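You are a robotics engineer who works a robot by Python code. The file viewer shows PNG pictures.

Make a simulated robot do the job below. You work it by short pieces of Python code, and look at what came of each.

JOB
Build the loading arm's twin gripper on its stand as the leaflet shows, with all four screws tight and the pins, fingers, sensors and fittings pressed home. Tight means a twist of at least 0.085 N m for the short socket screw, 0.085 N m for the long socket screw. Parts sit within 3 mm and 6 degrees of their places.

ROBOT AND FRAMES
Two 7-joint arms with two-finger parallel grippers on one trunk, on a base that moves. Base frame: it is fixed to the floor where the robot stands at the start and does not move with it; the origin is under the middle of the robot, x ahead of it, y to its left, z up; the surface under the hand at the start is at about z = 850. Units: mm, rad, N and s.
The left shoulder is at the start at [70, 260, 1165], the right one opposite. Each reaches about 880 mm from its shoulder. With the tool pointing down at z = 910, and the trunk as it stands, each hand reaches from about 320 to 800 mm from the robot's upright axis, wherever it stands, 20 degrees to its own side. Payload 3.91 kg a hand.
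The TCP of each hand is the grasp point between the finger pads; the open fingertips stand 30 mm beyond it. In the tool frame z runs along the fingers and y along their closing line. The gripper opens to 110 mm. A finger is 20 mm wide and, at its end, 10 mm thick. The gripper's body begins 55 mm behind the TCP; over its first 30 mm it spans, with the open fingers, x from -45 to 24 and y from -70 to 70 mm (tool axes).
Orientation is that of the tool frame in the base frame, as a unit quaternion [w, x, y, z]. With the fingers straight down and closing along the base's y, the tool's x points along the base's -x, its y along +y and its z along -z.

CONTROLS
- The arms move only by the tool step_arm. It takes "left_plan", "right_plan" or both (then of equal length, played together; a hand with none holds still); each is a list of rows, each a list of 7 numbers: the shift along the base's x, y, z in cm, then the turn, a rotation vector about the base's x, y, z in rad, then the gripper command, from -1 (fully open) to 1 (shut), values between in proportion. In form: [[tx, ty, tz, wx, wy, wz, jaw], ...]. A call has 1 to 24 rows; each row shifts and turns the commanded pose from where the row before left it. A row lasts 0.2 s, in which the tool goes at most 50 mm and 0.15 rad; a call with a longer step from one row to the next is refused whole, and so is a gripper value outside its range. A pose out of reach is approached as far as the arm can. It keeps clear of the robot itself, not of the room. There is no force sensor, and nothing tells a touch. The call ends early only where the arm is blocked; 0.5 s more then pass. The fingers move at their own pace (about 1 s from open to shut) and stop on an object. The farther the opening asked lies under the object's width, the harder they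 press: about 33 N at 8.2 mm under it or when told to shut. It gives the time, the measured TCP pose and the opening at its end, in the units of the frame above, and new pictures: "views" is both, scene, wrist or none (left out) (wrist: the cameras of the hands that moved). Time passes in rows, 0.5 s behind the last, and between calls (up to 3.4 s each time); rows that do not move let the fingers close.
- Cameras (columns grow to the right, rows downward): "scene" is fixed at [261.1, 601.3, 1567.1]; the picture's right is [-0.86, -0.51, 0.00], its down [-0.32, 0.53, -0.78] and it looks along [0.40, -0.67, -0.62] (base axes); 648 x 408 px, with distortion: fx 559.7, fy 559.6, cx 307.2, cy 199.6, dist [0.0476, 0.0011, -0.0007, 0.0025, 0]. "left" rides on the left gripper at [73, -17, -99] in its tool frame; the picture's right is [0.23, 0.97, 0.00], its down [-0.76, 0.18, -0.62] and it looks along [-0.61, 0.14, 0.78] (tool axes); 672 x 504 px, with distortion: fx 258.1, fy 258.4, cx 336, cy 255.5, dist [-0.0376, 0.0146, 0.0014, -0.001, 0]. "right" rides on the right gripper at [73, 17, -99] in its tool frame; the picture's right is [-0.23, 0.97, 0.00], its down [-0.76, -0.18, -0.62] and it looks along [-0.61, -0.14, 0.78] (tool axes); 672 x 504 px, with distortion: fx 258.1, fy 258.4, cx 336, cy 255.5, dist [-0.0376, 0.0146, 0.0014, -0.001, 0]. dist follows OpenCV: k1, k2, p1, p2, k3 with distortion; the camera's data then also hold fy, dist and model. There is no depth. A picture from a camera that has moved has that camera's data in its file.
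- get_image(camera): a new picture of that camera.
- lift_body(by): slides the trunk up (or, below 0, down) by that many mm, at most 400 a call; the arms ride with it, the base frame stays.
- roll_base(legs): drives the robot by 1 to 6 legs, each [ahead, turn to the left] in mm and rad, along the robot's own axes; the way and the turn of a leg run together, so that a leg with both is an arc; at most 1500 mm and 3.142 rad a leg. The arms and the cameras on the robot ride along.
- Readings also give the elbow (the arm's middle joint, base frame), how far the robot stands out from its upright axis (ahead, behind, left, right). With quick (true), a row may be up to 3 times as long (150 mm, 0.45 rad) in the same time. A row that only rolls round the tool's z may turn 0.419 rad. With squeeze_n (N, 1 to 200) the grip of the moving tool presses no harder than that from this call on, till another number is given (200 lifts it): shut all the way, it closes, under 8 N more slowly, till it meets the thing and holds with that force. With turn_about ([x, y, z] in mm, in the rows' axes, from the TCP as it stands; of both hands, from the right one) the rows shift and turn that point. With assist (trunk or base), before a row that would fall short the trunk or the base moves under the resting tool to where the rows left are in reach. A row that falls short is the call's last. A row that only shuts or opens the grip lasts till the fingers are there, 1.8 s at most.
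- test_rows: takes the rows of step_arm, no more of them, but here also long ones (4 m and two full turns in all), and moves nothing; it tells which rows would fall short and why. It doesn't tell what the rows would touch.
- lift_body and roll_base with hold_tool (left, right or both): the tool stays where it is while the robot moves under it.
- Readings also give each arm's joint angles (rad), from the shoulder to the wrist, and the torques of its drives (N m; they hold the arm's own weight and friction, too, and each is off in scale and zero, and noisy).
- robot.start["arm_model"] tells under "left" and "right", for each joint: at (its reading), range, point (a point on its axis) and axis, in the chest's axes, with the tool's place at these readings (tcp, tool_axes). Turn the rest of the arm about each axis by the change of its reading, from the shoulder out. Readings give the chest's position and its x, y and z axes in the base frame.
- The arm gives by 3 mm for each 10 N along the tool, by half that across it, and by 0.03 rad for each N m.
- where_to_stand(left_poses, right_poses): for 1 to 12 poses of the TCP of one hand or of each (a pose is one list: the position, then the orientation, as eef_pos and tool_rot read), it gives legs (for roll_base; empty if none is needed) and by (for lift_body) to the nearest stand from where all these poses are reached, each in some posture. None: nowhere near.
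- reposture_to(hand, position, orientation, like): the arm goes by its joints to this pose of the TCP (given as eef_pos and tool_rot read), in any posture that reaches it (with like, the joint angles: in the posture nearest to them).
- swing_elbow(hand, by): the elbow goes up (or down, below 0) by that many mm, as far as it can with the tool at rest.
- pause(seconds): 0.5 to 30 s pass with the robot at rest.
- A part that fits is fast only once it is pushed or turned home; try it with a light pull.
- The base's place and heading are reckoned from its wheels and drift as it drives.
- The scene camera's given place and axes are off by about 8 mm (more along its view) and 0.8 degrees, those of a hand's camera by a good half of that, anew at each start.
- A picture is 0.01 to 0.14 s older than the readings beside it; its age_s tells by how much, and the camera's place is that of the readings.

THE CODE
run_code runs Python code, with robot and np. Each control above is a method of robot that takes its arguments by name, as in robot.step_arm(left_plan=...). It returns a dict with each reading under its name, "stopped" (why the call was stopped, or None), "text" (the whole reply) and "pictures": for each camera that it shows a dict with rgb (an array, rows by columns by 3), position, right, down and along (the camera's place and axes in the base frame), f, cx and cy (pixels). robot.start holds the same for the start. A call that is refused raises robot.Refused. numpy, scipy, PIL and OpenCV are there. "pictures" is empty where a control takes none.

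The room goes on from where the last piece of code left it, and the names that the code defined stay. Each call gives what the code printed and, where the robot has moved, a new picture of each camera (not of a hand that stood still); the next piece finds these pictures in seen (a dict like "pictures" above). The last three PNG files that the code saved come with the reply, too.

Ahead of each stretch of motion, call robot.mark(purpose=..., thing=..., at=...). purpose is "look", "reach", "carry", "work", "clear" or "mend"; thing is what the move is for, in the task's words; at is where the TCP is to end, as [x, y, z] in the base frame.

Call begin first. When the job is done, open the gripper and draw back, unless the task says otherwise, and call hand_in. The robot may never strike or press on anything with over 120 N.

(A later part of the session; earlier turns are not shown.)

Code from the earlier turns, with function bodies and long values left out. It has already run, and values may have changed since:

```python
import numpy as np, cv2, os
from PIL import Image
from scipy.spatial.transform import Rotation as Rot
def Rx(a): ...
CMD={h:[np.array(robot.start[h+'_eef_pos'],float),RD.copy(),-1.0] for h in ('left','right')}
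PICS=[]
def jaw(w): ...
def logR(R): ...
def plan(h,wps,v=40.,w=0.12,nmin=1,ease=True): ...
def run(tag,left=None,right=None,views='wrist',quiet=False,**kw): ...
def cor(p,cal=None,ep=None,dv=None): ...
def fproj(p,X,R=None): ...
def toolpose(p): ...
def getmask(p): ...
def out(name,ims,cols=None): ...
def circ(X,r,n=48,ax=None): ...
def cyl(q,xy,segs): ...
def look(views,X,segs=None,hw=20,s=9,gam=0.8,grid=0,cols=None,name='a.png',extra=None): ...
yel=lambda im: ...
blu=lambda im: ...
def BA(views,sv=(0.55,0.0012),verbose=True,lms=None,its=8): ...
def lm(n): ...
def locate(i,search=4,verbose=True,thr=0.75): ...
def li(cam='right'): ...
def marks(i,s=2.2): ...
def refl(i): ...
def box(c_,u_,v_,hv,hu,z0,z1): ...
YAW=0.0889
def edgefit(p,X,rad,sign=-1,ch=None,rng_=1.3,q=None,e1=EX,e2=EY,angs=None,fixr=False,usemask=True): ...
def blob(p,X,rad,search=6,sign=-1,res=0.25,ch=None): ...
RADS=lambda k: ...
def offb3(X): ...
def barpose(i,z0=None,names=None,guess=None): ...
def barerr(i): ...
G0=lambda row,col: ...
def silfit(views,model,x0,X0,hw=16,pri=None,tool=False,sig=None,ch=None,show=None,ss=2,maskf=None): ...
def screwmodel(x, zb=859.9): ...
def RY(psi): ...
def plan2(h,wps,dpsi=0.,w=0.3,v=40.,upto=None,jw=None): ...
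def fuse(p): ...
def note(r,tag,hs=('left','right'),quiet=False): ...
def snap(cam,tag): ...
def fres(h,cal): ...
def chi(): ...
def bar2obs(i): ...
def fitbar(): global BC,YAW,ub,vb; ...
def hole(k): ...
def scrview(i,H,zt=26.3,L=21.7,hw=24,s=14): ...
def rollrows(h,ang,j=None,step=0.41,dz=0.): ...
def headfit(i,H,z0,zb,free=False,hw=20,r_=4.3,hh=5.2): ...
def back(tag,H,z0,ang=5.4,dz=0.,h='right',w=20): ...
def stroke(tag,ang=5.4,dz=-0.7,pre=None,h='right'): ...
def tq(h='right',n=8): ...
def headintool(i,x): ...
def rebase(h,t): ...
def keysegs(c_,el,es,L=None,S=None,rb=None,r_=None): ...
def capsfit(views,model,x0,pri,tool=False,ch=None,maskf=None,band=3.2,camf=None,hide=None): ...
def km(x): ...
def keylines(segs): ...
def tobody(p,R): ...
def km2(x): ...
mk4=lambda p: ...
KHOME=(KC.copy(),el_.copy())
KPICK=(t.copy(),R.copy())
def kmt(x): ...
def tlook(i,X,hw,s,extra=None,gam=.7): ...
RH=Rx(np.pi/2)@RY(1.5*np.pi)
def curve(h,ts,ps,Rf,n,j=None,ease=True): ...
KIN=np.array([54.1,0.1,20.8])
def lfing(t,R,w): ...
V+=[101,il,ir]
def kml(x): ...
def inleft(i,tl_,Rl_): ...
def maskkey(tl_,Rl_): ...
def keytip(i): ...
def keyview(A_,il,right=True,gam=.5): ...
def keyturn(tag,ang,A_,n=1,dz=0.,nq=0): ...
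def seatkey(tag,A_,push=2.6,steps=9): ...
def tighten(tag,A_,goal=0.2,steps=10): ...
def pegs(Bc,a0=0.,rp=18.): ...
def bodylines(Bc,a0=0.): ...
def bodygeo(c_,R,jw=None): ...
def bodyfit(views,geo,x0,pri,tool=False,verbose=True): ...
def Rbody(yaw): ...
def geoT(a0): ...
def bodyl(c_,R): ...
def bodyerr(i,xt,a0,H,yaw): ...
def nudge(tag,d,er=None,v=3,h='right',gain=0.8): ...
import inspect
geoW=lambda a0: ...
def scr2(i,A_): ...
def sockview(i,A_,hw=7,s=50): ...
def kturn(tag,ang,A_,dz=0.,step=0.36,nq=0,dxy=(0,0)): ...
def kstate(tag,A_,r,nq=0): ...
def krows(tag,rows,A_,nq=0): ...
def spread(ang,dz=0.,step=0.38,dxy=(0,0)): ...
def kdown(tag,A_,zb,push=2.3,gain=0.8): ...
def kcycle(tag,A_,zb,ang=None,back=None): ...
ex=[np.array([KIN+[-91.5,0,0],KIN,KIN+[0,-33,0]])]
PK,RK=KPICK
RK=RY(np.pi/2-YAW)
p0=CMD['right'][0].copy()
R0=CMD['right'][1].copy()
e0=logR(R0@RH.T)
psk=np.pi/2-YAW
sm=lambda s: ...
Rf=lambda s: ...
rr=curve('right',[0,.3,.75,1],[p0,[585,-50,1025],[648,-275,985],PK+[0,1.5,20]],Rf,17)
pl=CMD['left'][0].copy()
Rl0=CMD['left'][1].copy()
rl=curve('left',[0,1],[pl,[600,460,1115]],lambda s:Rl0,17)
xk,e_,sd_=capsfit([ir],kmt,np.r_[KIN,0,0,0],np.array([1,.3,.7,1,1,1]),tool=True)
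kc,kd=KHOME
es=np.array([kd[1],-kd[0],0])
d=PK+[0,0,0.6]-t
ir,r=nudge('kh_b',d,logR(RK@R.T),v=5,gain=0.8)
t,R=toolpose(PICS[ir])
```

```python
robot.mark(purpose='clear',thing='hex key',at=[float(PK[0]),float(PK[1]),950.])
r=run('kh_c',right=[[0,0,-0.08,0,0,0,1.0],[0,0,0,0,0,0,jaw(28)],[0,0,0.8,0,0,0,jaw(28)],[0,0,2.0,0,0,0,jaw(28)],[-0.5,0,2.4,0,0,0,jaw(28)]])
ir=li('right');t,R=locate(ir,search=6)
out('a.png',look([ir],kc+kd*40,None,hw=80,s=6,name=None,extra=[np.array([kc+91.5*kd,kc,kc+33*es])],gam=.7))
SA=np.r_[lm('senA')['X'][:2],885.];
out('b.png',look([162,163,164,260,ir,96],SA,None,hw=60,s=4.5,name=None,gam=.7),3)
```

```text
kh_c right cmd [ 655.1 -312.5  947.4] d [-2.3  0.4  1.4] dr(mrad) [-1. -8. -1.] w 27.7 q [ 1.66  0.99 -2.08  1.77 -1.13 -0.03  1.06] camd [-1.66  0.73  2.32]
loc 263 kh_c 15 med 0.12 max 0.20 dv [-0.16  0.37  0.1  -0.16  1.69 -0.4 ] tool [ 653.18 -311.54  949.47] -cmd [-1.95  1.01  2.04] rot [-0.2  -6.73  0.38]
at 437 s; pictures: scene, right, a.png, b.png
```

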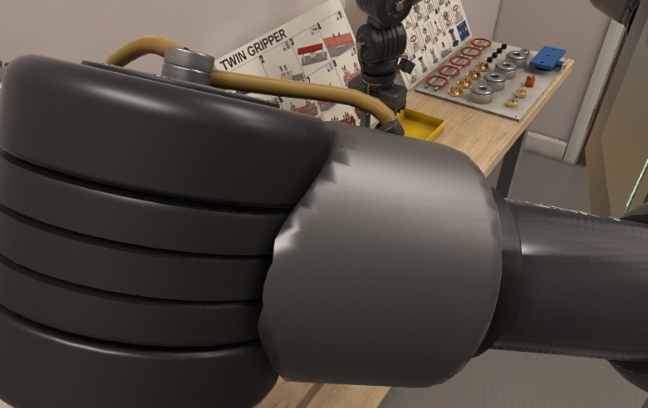

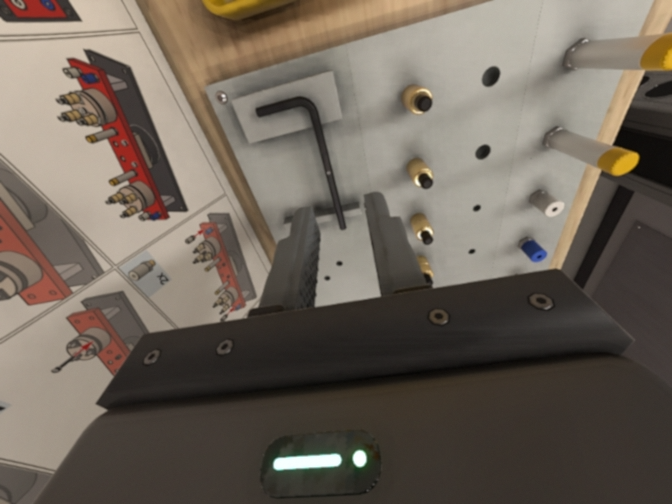

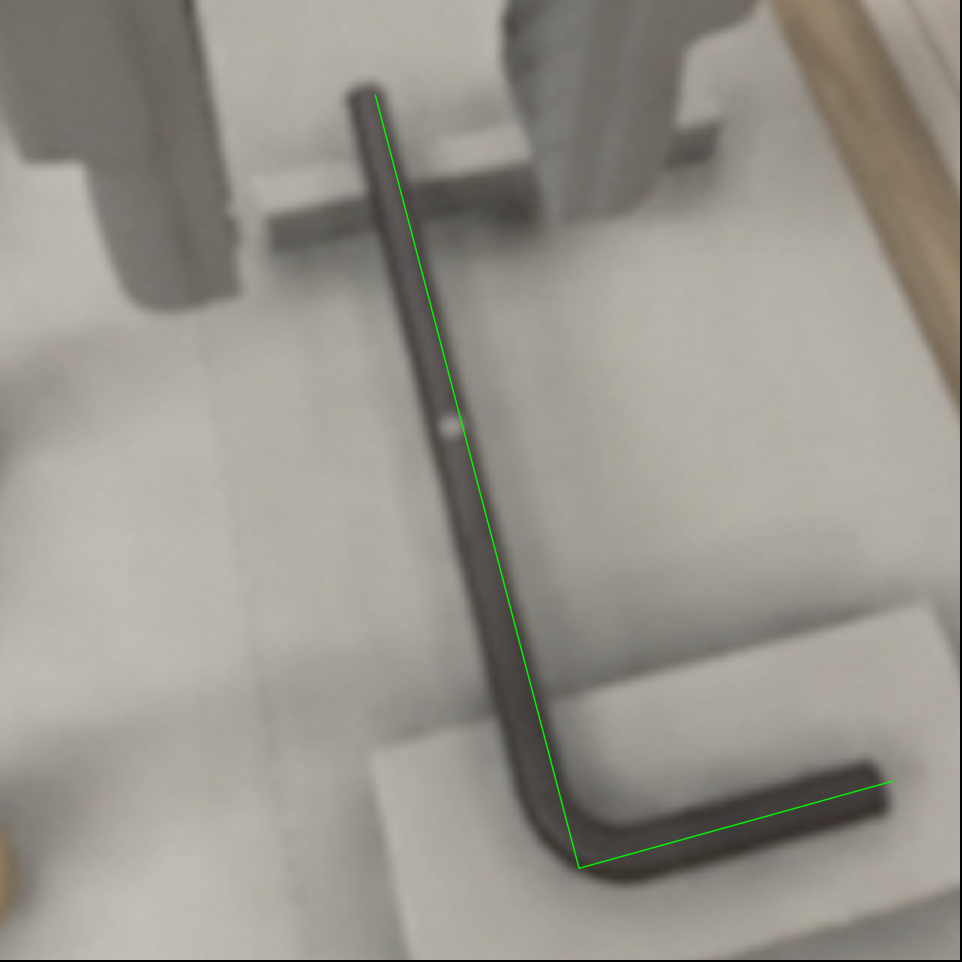

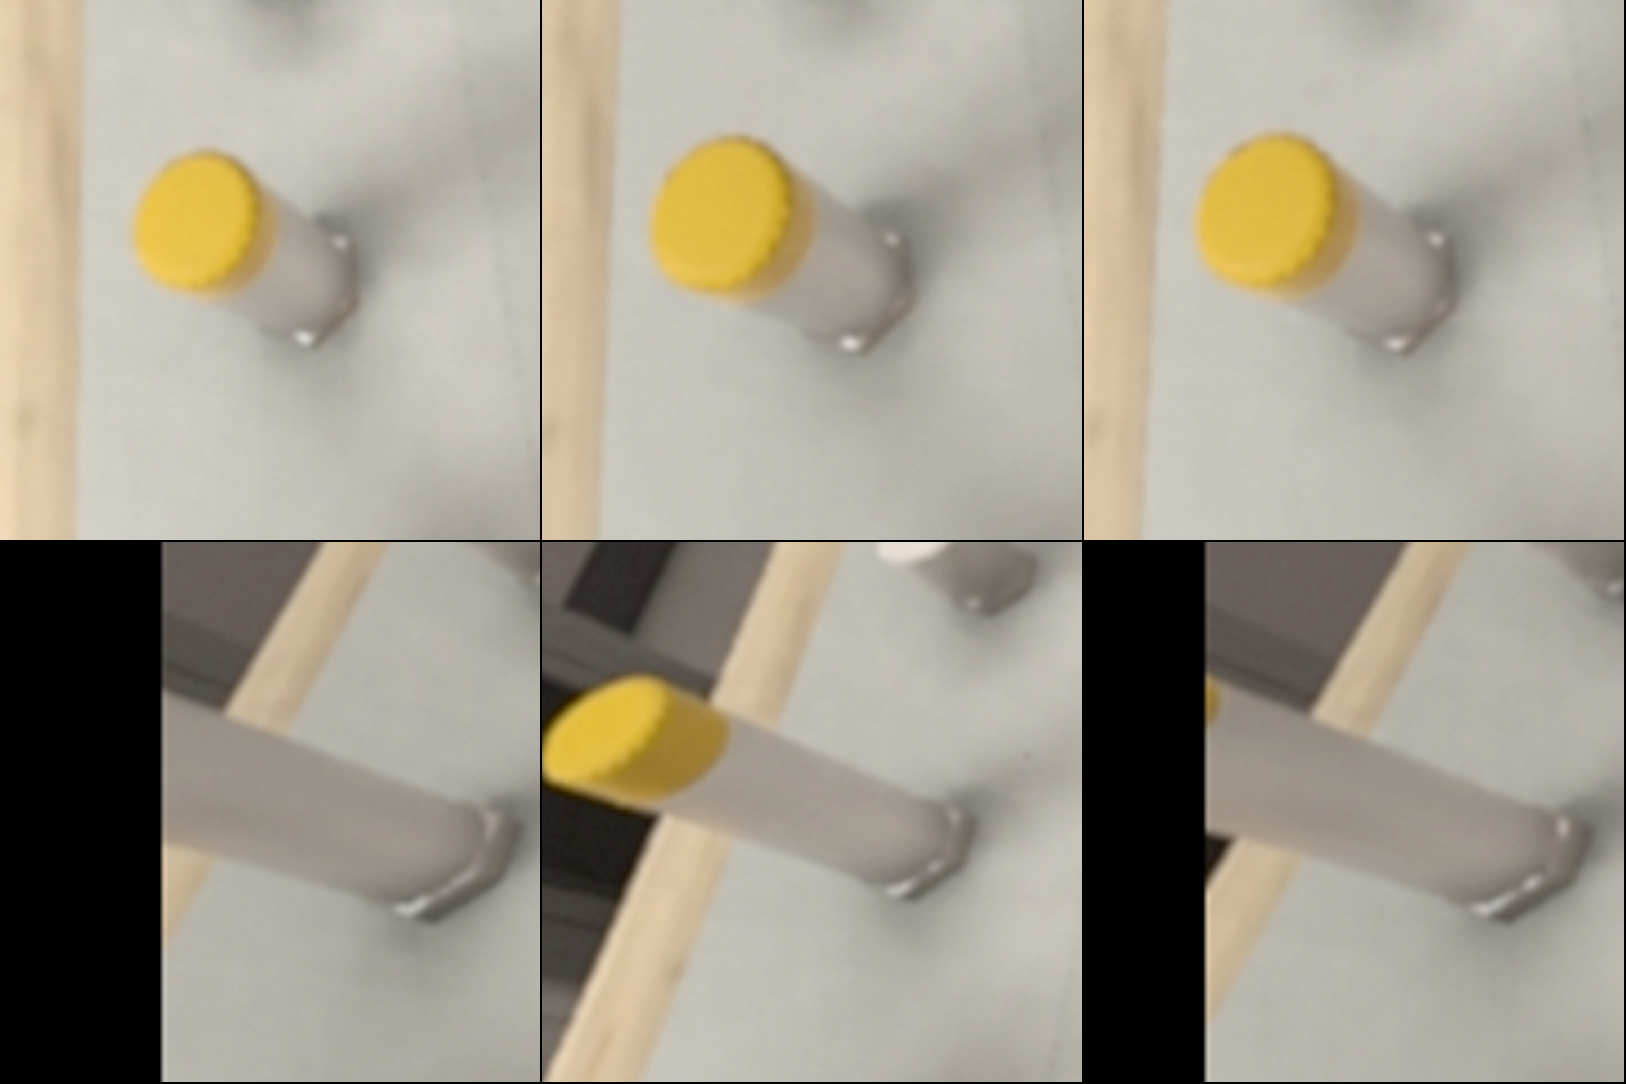

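```python
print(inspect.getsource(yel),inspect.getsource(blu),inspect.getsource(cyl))
for k in (162,163,164,154,155,156,260,262,263):
    if k not in V: V.append(k)
lm('senA')['obs']={k:v for k,v in lm('senA')['obs'].items() if k<150}
BA(V,sv=(.45,.001),verbose=False)
nomask=lambda p:np.ones(p['rgb'].shape[:2],bool)
SEN={}
for nm,vs in (('senA',[162,163,164,263,14,15,16,17]),('senB',[263,14,15,16,17,19,20])):
    X=lm(nm)['X'];vs2=[]
    for k in vs+list(range(5,40)):
        if PICS[k]['cam']!='right' or k in vs2 or k not in V: continue
        u,z=fproj(cor(PICS[k]),X)
        if z>0 and 20<u[0]<652 and 20<u[1]<484 and getmask(PICS[k])[int(u[1]),int(u[0])]: vs2.append(k)
    md=lambda x:[(np.r_[x[:2],x[2]-x[4]],x[:3],x[3])]
    x,e_=silfit(vs2,md,np.r_[X,6.7,9],X-[0,0,4],hw=34,pri=np.array([3,3,3,1,3.]),ch=yel);print(nm,vs2,x,e_);SEN[nm]=x
    out(nm+'.png',look(vs2[:6],np.r_[x[:2],890],[(860,863,8.5),(863,x[2]-x[4],x[3]),(x[2]-x[4],x[2],x[3])],hw=60,s=4.5,name=None,gam=.7),3)
```

```text
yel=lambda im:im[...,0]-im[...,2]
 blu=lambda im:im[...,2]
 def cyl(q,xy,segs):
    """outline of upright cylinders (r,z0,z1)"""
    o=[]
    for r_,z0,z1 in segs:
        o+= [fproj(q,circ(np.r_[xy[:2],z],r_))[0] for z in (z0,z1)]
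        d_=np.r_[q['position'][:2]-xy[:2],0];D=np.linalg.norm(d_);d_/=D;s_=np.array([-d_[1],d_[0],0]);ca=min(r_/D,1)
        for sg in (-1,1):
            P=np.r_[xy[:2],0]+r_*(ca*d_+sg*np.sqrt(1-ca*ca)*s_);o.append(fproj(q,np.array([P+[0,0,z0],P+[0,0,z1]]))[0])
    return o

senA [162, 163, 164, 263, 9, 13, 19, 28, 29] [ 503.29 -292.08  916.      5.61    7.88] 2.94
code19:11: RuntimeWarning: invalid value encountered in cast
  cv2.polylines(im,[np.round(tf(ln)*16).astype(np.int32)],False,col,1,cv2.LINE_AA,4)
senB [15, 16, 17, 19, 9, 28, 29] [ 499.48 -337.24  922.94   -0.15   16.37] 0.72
at 437 s; pictures: senA.png, senB.png
```

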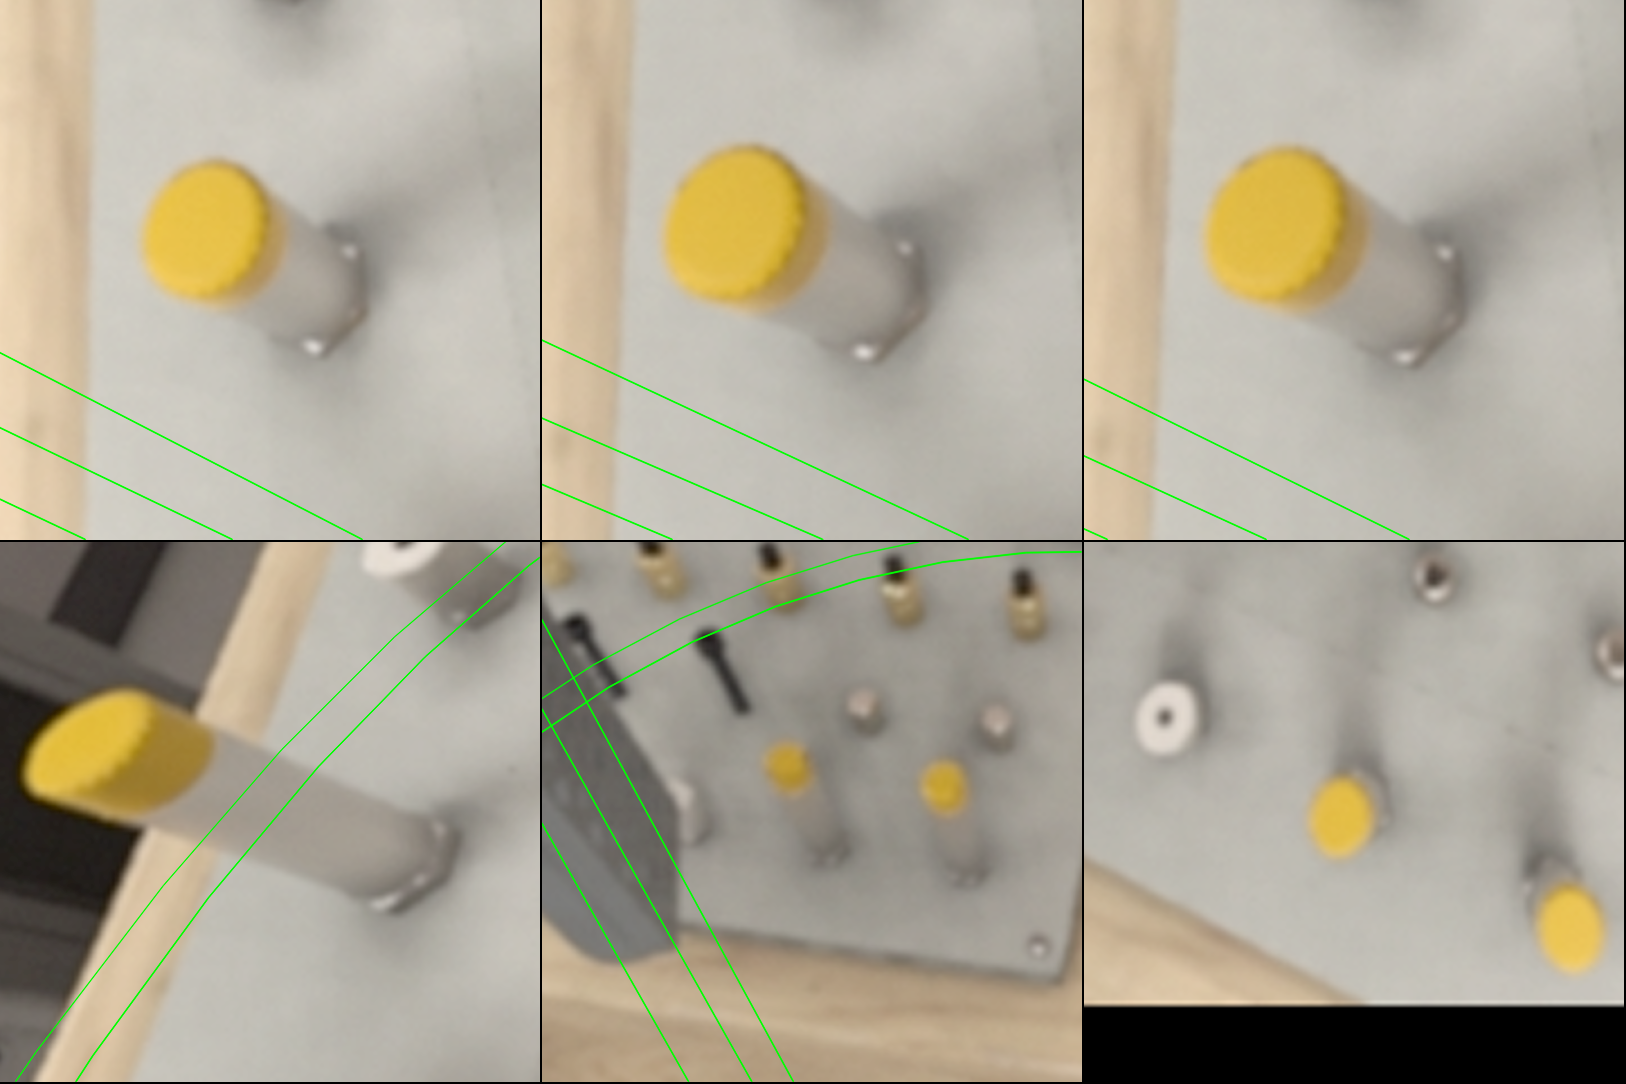

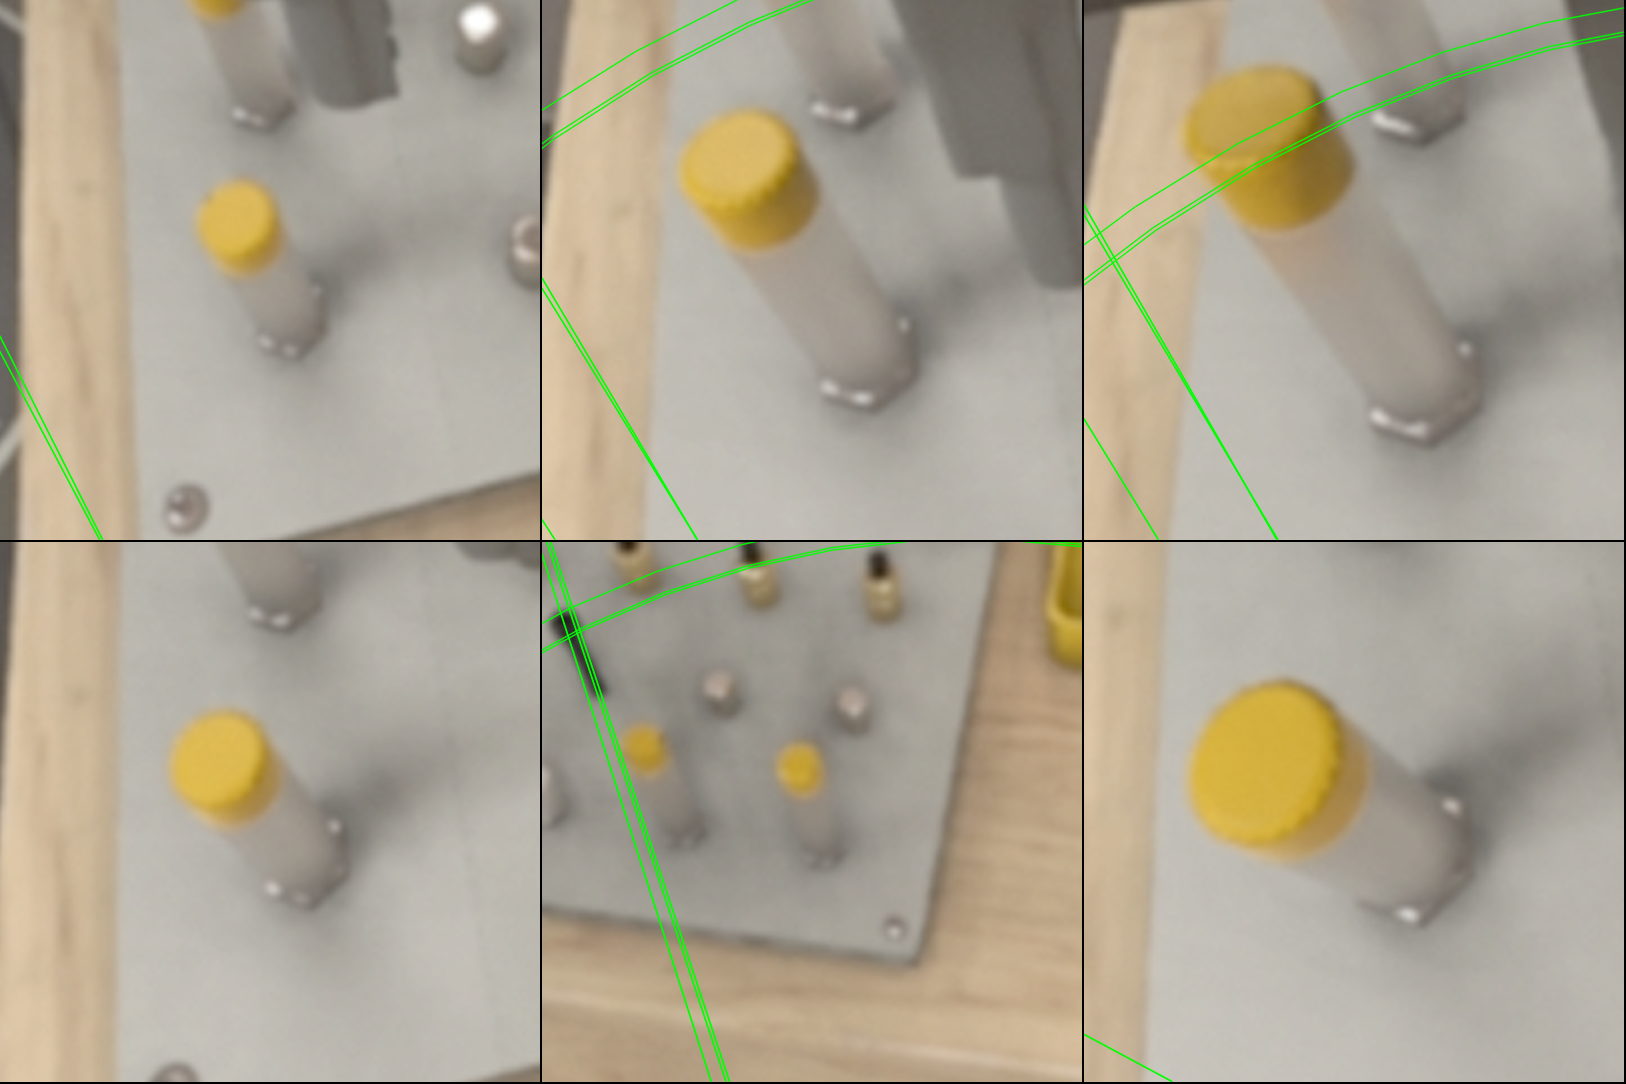

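```python
sat=lambda im:np.clip((im[...,0]-im[...,2])/(im[...,0]+5),0.0,0.8)*200
for nm,vs2 in (('senA',[162,163,164,263,13,28]),('senB',[15,16,17,19,28,29])):
    X=lm(nm)['X']
    md=lambda x:[(np.r_[x[:2],x[2]-x[4]],x[:3],x[3])]
    x,e_=silfit(vs2,md,np.r_[X[:2],914.5,6.3,9],X-[0,0,4],hw=34,pri=np.array([1,1,1,.3,1.]),ch=sat);print(nm,vs2,x,e_);SEN[nm]=x
    out(nm+'.png',look(vs2[:6],np.r_[x[:2],890],[(8,860.4,863),(x[3],x[2]-x[4],x[2])],hw=60,s=4.5,name=None,gam=.7),3)
```

```text
senA [162, 163, 164, 263, 13, 28] [ 503.6  -292.19  916.43    5.79    9.15] 2.35
senB [15, 16, 17, 19, 28, 29] [ 499.43 -337.67  915.35    5.77    9.58] 2.34
at 437 s; pictures: senA.png, senB.png
```

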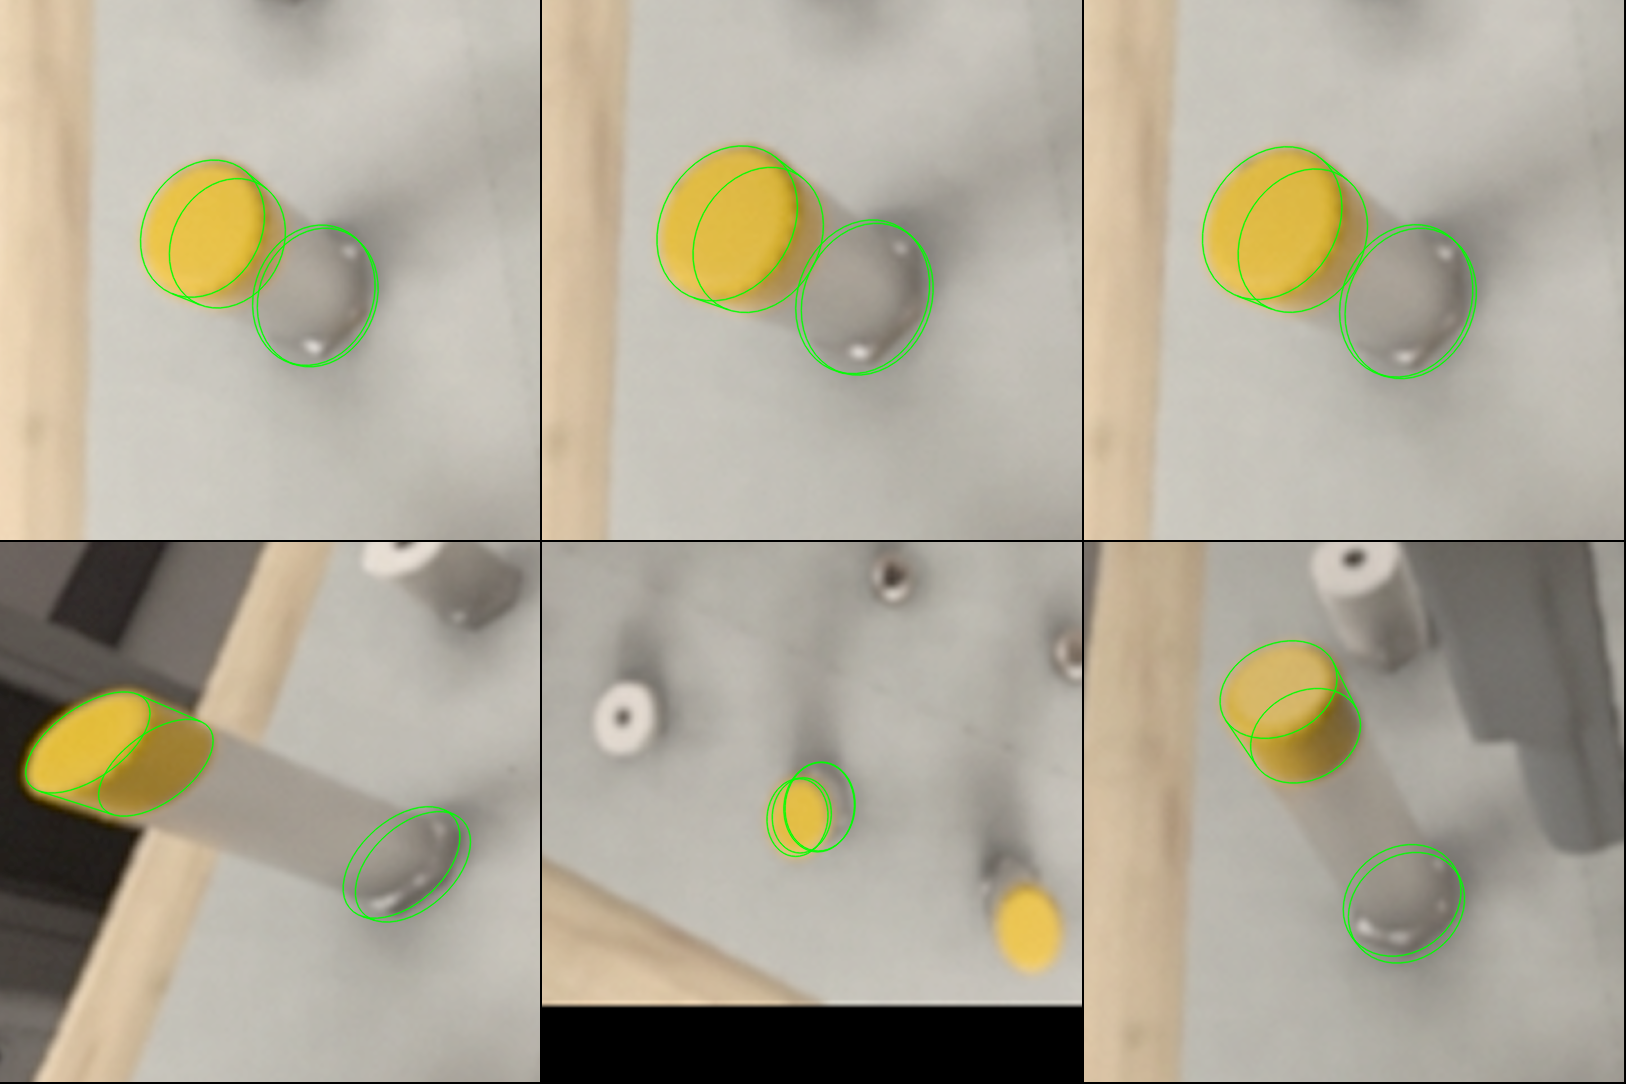

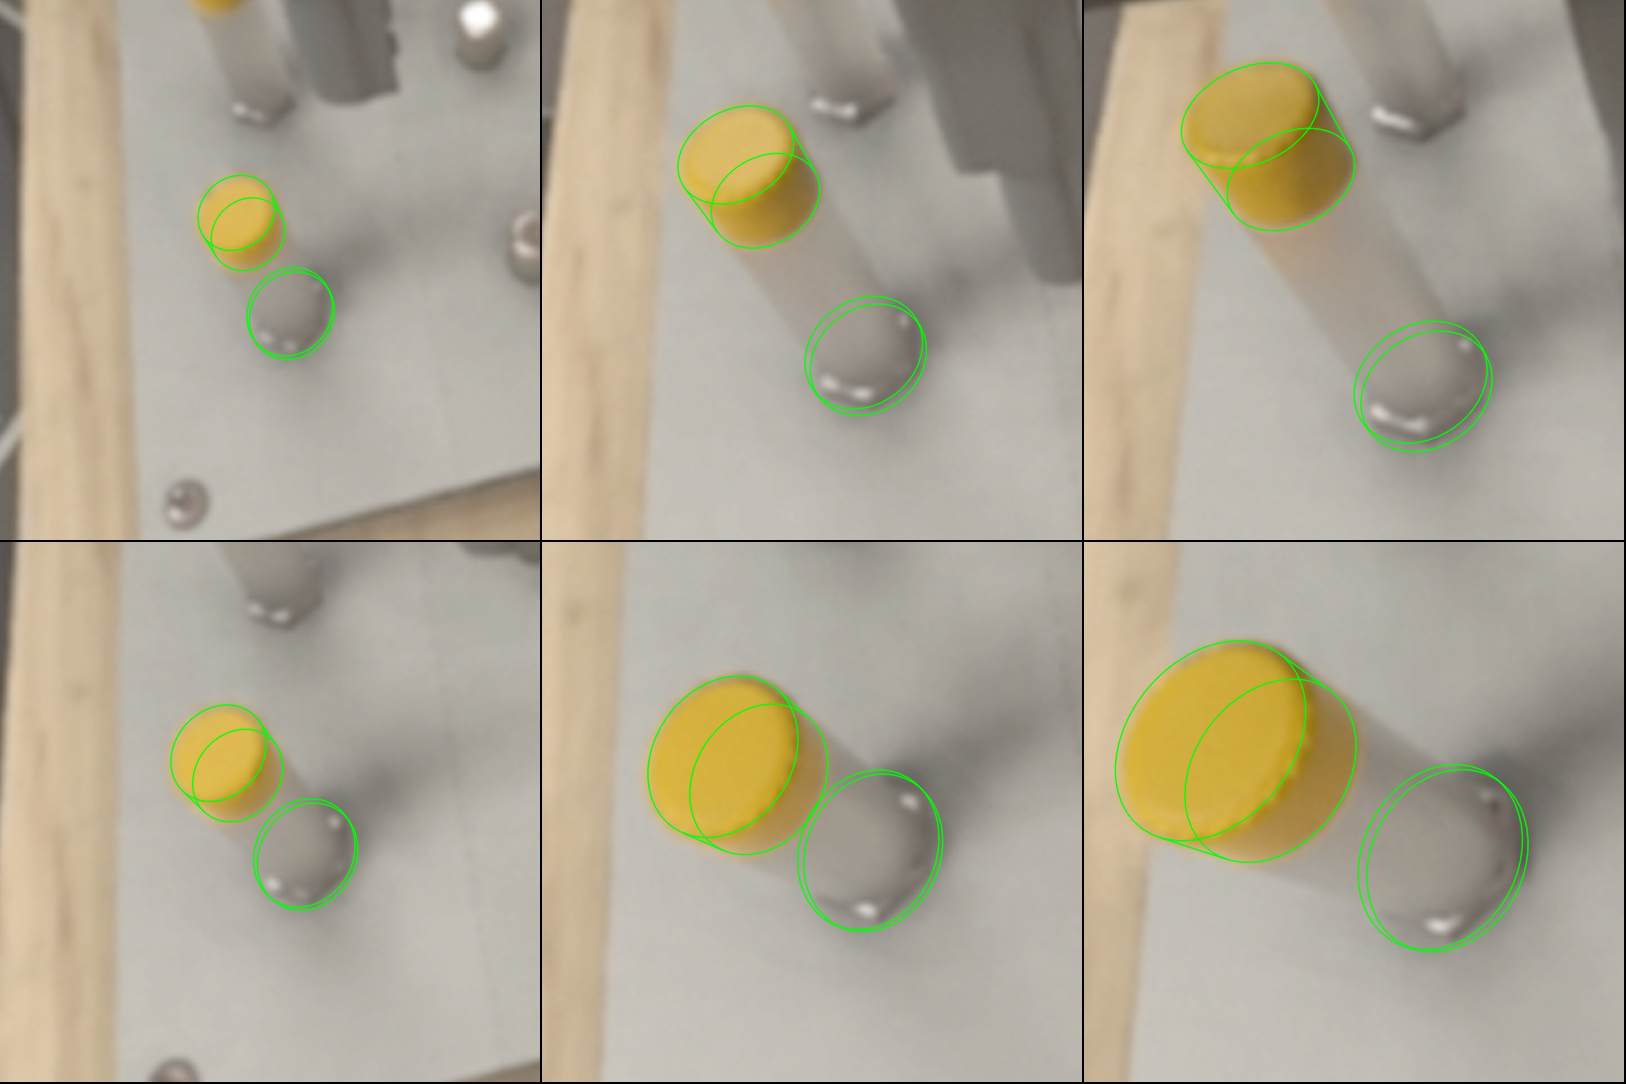

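```python
off=np.array([lm('fit3')['X'][0],lm('fit3')['X'][1],0])-np.r_[G0(0,3)[:2],0];print(off,[ (G0(0,c)+off).round(1) for c in range(6)])
SB=np.r_[0.5*(SEN['senB'][:2]+(G0(0,5)+off)[:2]),915.6];SA=np.r_[0.5*(SEN['senA'][:2]+(G0(0,4)+off)[:2]),915.6];print(SA,SB)
def sync(h='right'):
    t,R=toolpose(PICS[li(h)]);rebase(h,t);CMD[h][1]=R.copy();return t,R
def psi(R): return np.arctan2(-R[1,0],-R[0,0])%(2*np.pi)
def transit(tag,pts,ps1,j=None,ts=None,n=None,pre=None,v=48.,h='right',rollend=0.9,test=False):
    """flowing path through pts, ending upright at roll ps1 (unwrapped near the present one or as given)"""
    S0=[CMD[h][0].copy(),CMD[h][1].copy(),CMD[h][2]];pre=pre or []
    p0=S0[0]+10*np.sum([r_[:3] for r_ in pre],0) if pre else S0[0];R0=S0[1];ps0=psi(R0);e0=logR(R0@RY(ps0).T)
    P=np.array([p0]+[np.array(p_,float) for p_ in pts]);L=np.r_[0,np.cumsum(np.linalg.norm(np.diff(P,axis=0),axis=1)**0.75)];ts=L/L[-1] if ts is None else ts
    tot=np.linalg.norm(np.diff(P,axis=0),axis=1).sum();n=n or max(4,int(np.ceil(max(tot/v,abs(ps1-ps0)/0.3/rollend)))+2)
    CMD[h]=[p0,R0,pre[-1][6] if pre else S0[2]];sm=lambda s:min(1,s/rollend)
    rows=pre+curve(h,ts,P,lambda s:Rot.from_rotvec(e0*(1-sm(s))).as_matrix()@RY(ps0+(ps1-ps0)*sm(s)),n,j=j);CMD[h]=S0
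    tx=robot.test_rows(**{h+'_plan':rows})['text']
    if test or 'every row' not in tx: print(tx);return None
    r=run(tag,**{h:rows},quick=True);i=li(h);locate(i,search=6);return i,r
PSN=np.pi/2-YAW
t,R=sync()
for n_ in ('senA','senB'): lm(n_)['until']=263
robot.mark(purpose='reach',thing='sensor',at=[float(SB[0]),float(SB[1]),923.6])
i,r=transit('n1a',[[560,-330,962],SB+[0,0,37]],PSN,j=jaw(28))
t,R=toolpose(PICS[i]);print('top in tool',R.T@(SB-t))
out('a.png',look([i],SB-[0,0,25],[(7.5,860.4,863),(6,906.5,915.6)],hw=60,s=7,name=None,gam=.7))
```

```text
[ 0.15 -0.84  0.  ] [array([ 520. , -109. ,  859.9]), array([ 515.9, -154.8,  859.9]), array([ 511.8, -200.6,  859.9]), array([ 507.8, -246.5,  859.9]), array([ 503.7, -292.3,  859.9]), array([ 499.6, -338.1,  859.9])]
[ 503.65 -292.23  915.6 ] [ 499.53 -337.88  915.6 ]
right max step 3.65 0.0
n1a right cmd [ 499.5 -337.9  952.6] d [ 0.3 -0.6 -3. ] dr(mrad) [-1. -1. -1.] w 27.7 q [ 1.67  1.27 -2.13  2.31 -1.2  -0.28  1.28] camd [-0.14 -0.71 -4.3 ]
loc 264 n1a 8 med 0.18 max 0.65 dv [-0.12  0.15  0.58  0.3   0.4   0.69] tool [ 499.37 -338.39  949.51] -cmd [-0.16 -0.51 -3.09] rot [-0.92 -0.33  0.82]
top in tool [-0.55 -0.1  33.91]
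at 439 s; pictures: scene, right, a.png
```

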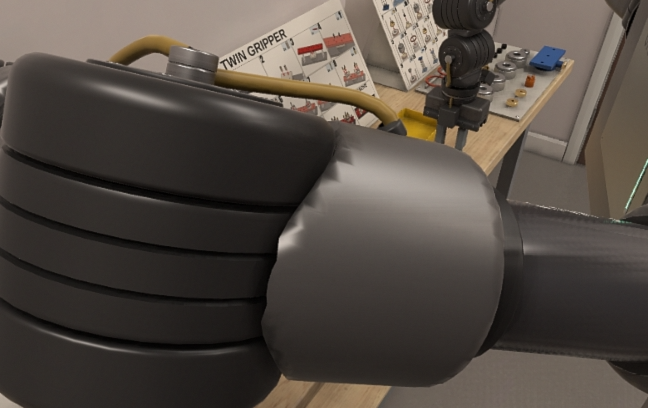

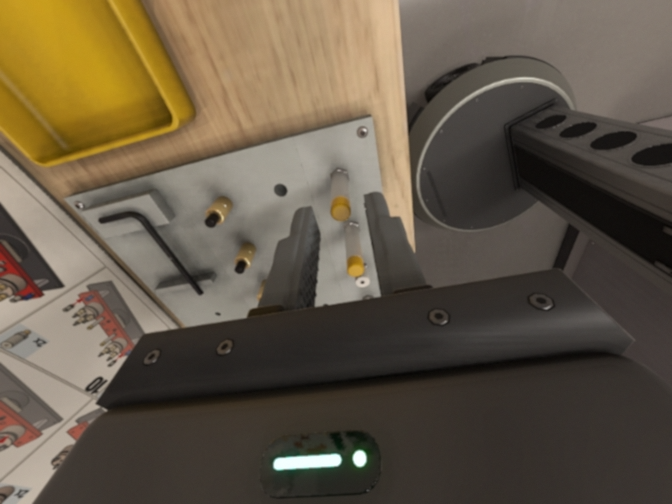

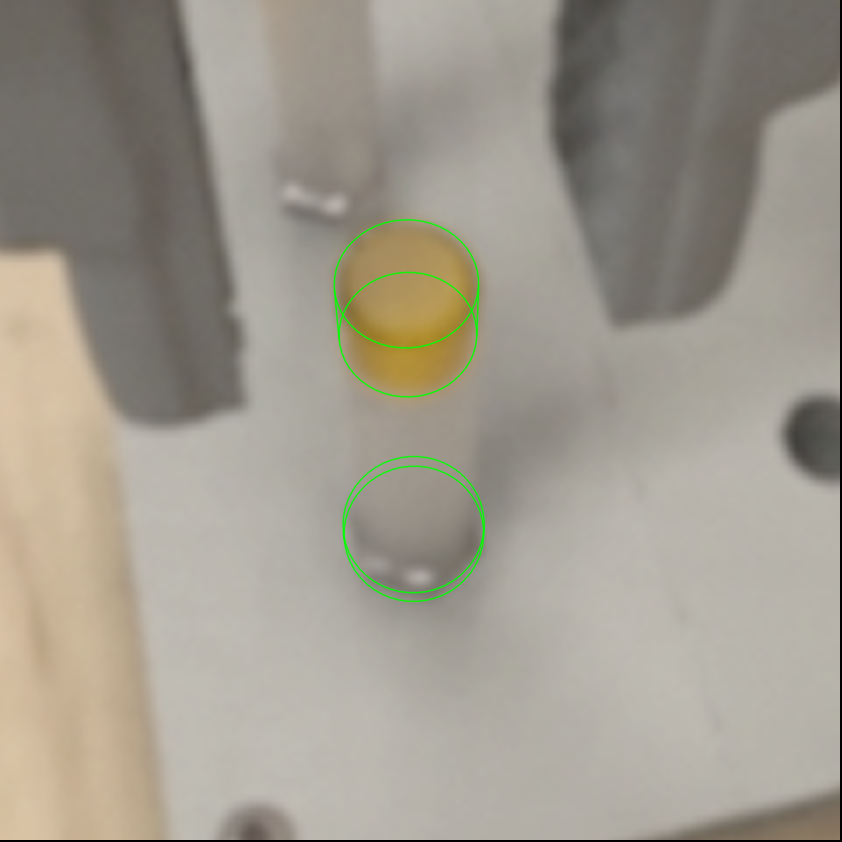

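```python
def descend(tag,top,zt,w,v=7.,gain=0.7,h='right'):
    t,R=toolpose(PICS[li(h)]);d=top+[0,0,zt]-t;p0=CMD[h][0].copy();Rn=Rot.from_rotvec(logR(RY(psi(CMD[h][1]))@R.T)*[1,1,0]*gain).as_matrix()@CMD[h][1];dxy=np.r_[d[:2]*gain,0]
    r=run(tag,**{h:plan(h,[(p0+dxy+[0,0,d[2]*.4],Rn,jaw(w)),(p0+dxy+[0,0,d[2]],None,None)],v=v)},quiet=True);i=li(h);t,R=locate(i);e_=R.T@(top-t);print('top in tool',e_);return e_
def grip(tag,top,e_,w,h='right'):
    t,R=toolpose(PICS[li(h)]);rows=[]
    if abs(e_[1])>0.8: d=R[:,1]*e_[1]*0.7;rows=[[float(d[0]/10),float(d[1]/10),0,0,0,0,jaw(w)]]
    r=run(tag,**{h:rows+[[0,0,0,0,0,0,1.0]]},quiet=True);i=li(h);t,R=locate(i);e_=R.T@(top-t);print('gripped, top in tool',e_,'w',r[h+'_width']);return i,e_,r
e_=descend('n1b',SB,8,20)
i,e_,r=grip('n1g',SB,e_,20);t,R=toolpose(PICS[i])
foot=R.T@(np.r_[SB[:2],860.4]-t);print(foot)
out('a.png',look([i],SB-[0,0,35],[(7.5,860.4,863),(6,906.5,915.6)],hw=60,s=7,name=None,gam=.7))
```

```text
loc 265 n1b 6 med 0.21 max 0.58 dv [ 0.34 -0.02 -0.46 -0.68  0.5   0.66] tool [ 501.25 -338.22  923.63] -cmd [ 1.6  -0.69 -3.06] rot [-2.    1.24  0.63]
top in tool [-0.19  1.73  8.03]
loc 266 n1g 6 med 0.11 max 0.65 dv [ 0.67  0.08 -0.59 -0.39  0.22  0.02] tool [ 498.89 -337.53  923.61] -cmd [ 0.45 -0.11 -3.08] rot [-2.09  0.23  0.45]
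gripped, top in tool [ 0.28 -0.67  8.01] w 10.7
[ 0.2  -0.69 63.21]
at 441 s; pictures: scene, right, a.png
```

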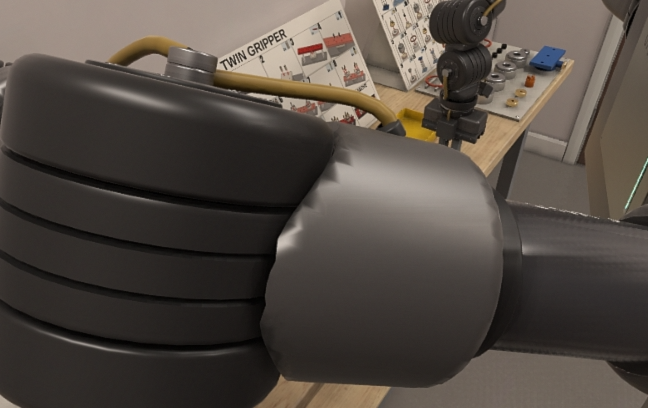

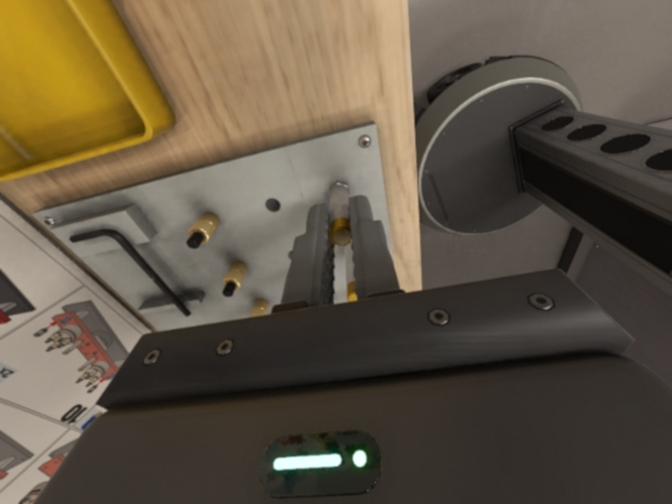

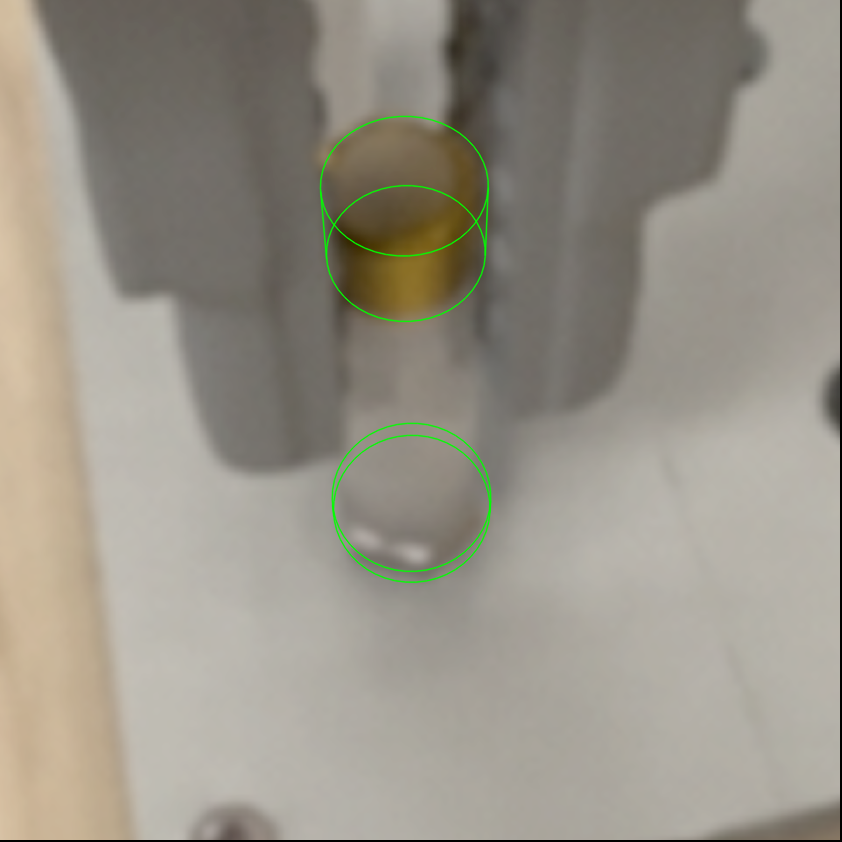

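```python
H=np.r_[lm('BsL')['X'][:2],907.75];print(H,hole('sL'))
robot.mark(purpose='carry',thing='sensor',at=[float(H[0]),float(H[1]),971.])
t,R=sync()
up=[[0,0,z,0,0,0,1.0] for z in (0.4,0.9,1.6)]
i,r=transit('n1c',[[503,-325,1000],[545,-120,1045],[580,100,1043],[H[0]-1,H[1]-6,1022],[H[0],H[1],1000]],PSN,pre=up)
t,R=toolpose(PICS[i]);IN=np.array([0.25,0,8.])
def heldview(i,H,IN,segs,rh,zc,hw=40,s=10,gam=.6):
    t,R=toolpose(PICS[i]);ex=[circ(H,rh)]+[circ(t+R@np.r_[IN[:2],z],r_) for r_,z in segs];X=t+R@np.r_[0,0,zc]
    return look([i],X,None,hw=hw,s=s,name=None,gam=gam,extra=ex)+look([i],X,None,hw=hw,s=s,name=None,gam=gam)
out('a.png',heldview(i,H,IN,[(6,8),(7.5,63.2),(4.6,75)],4.9,60))
```

```text
[588.88 161.44 907.75] [588.81 161.33 907.78]
right max step 6.0 0.0
n1c right cmd [ 588.9  161.4 1000. ] d [-0.9  2.  -0.3] dr(mrad) [-1.  1. -1.] w 10.6 q [ 1.71 -0.17 -1.99  1.35 -1.16  0.23  1.84] camd [ 0.51  1.07 -0.4 ]
loc 267 n1c 15 med 0.12 max 0.24 dv [ 0.56 -0.44  0.46  0.07  0.28  0.35] tool [ 589.13  162.44 1000.03] -cmd [0.25 1.   0.03] rot [-1.55  1.6   0.2 ]
at 445 s; pictures: scene, right, a.png
```

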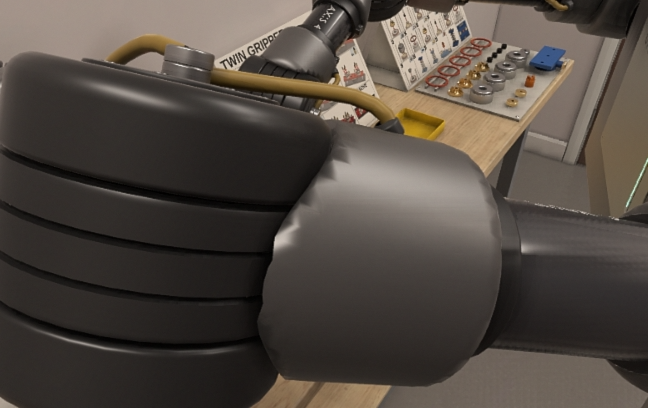

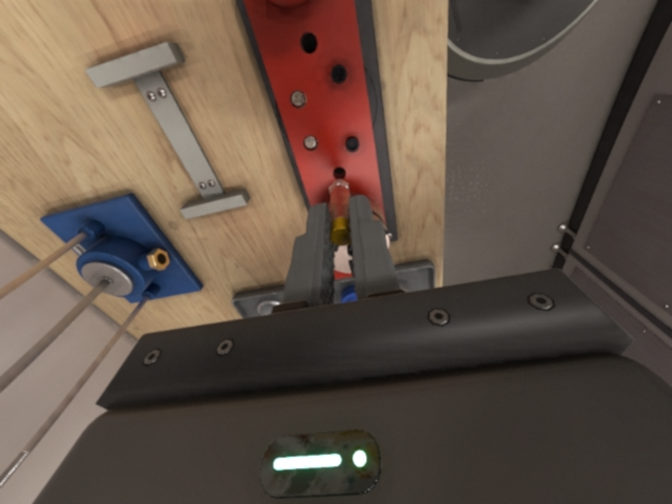

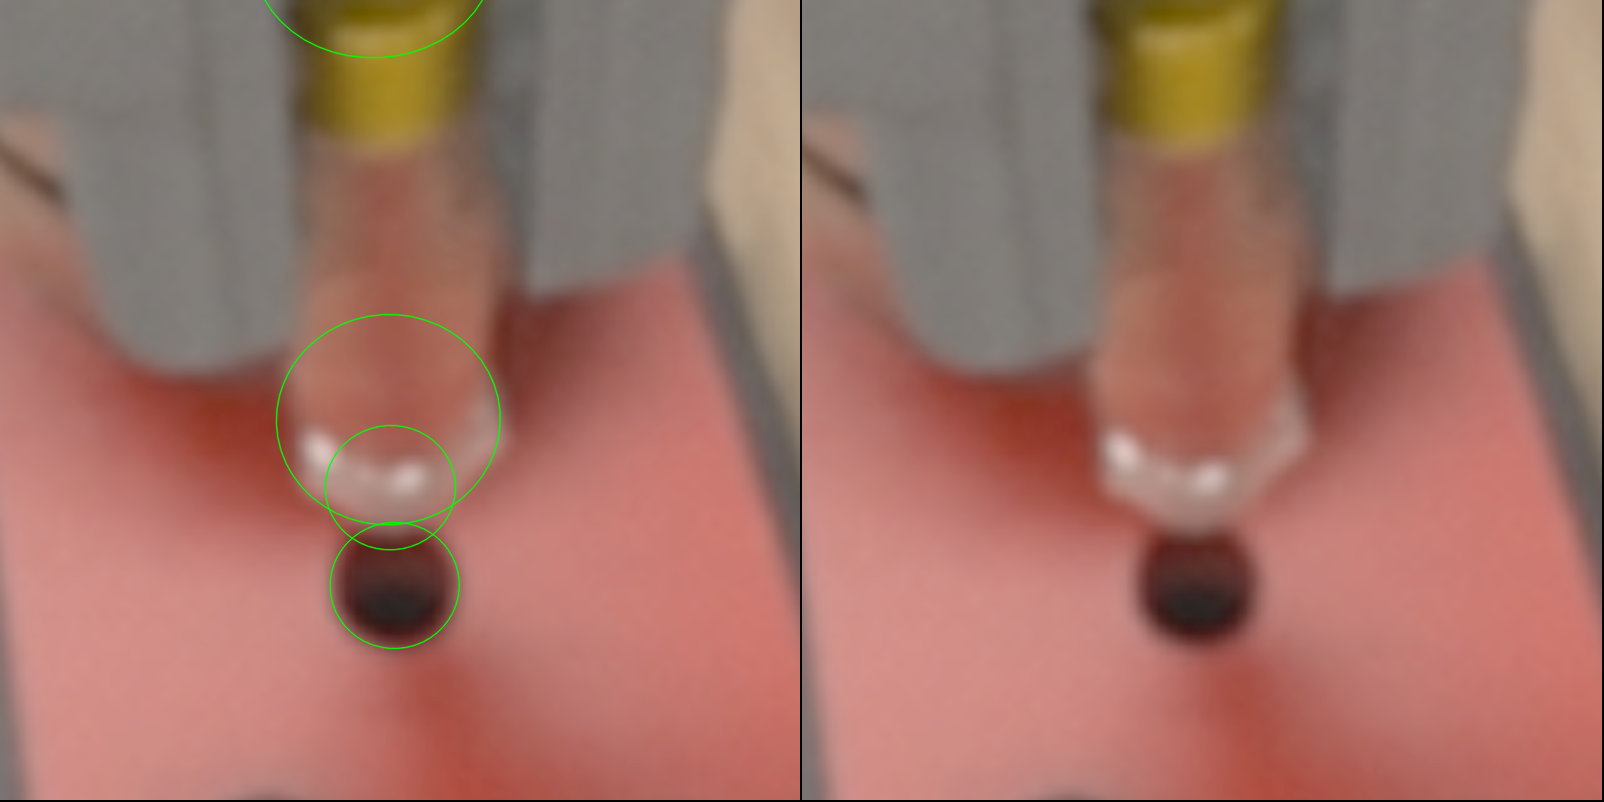

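```python
snap('left','side');il=li('left');locate(il,search=6);IN=np.array([0.25,-0.65,8.])
ex=[circ(H,4.9)]+[circ(t+R@np.r_[IN[:2],z],r_) for r_,z in [(6,8),(7.5,63.2)]]
out('a.png',look([il],t+R@[0,0,55],None,hw=40,s=10,name=None,extra=ex,gam=.6)+look([il],t+R@[0,0,55],None,hw=40,s=10,name=None,gam=.6))
```

```text
loc 268 side 17 med 0.10 max 0.38 dv [-0.9  -0.53 -0.07  0.39  1.01 -0.68] tool [ 599.08  460.15 1114.77] -cmd [-0.92  0.15 -0.23] rot [-1.79  0.12 10.6 ]
at 445 s; pictures: a.png
```

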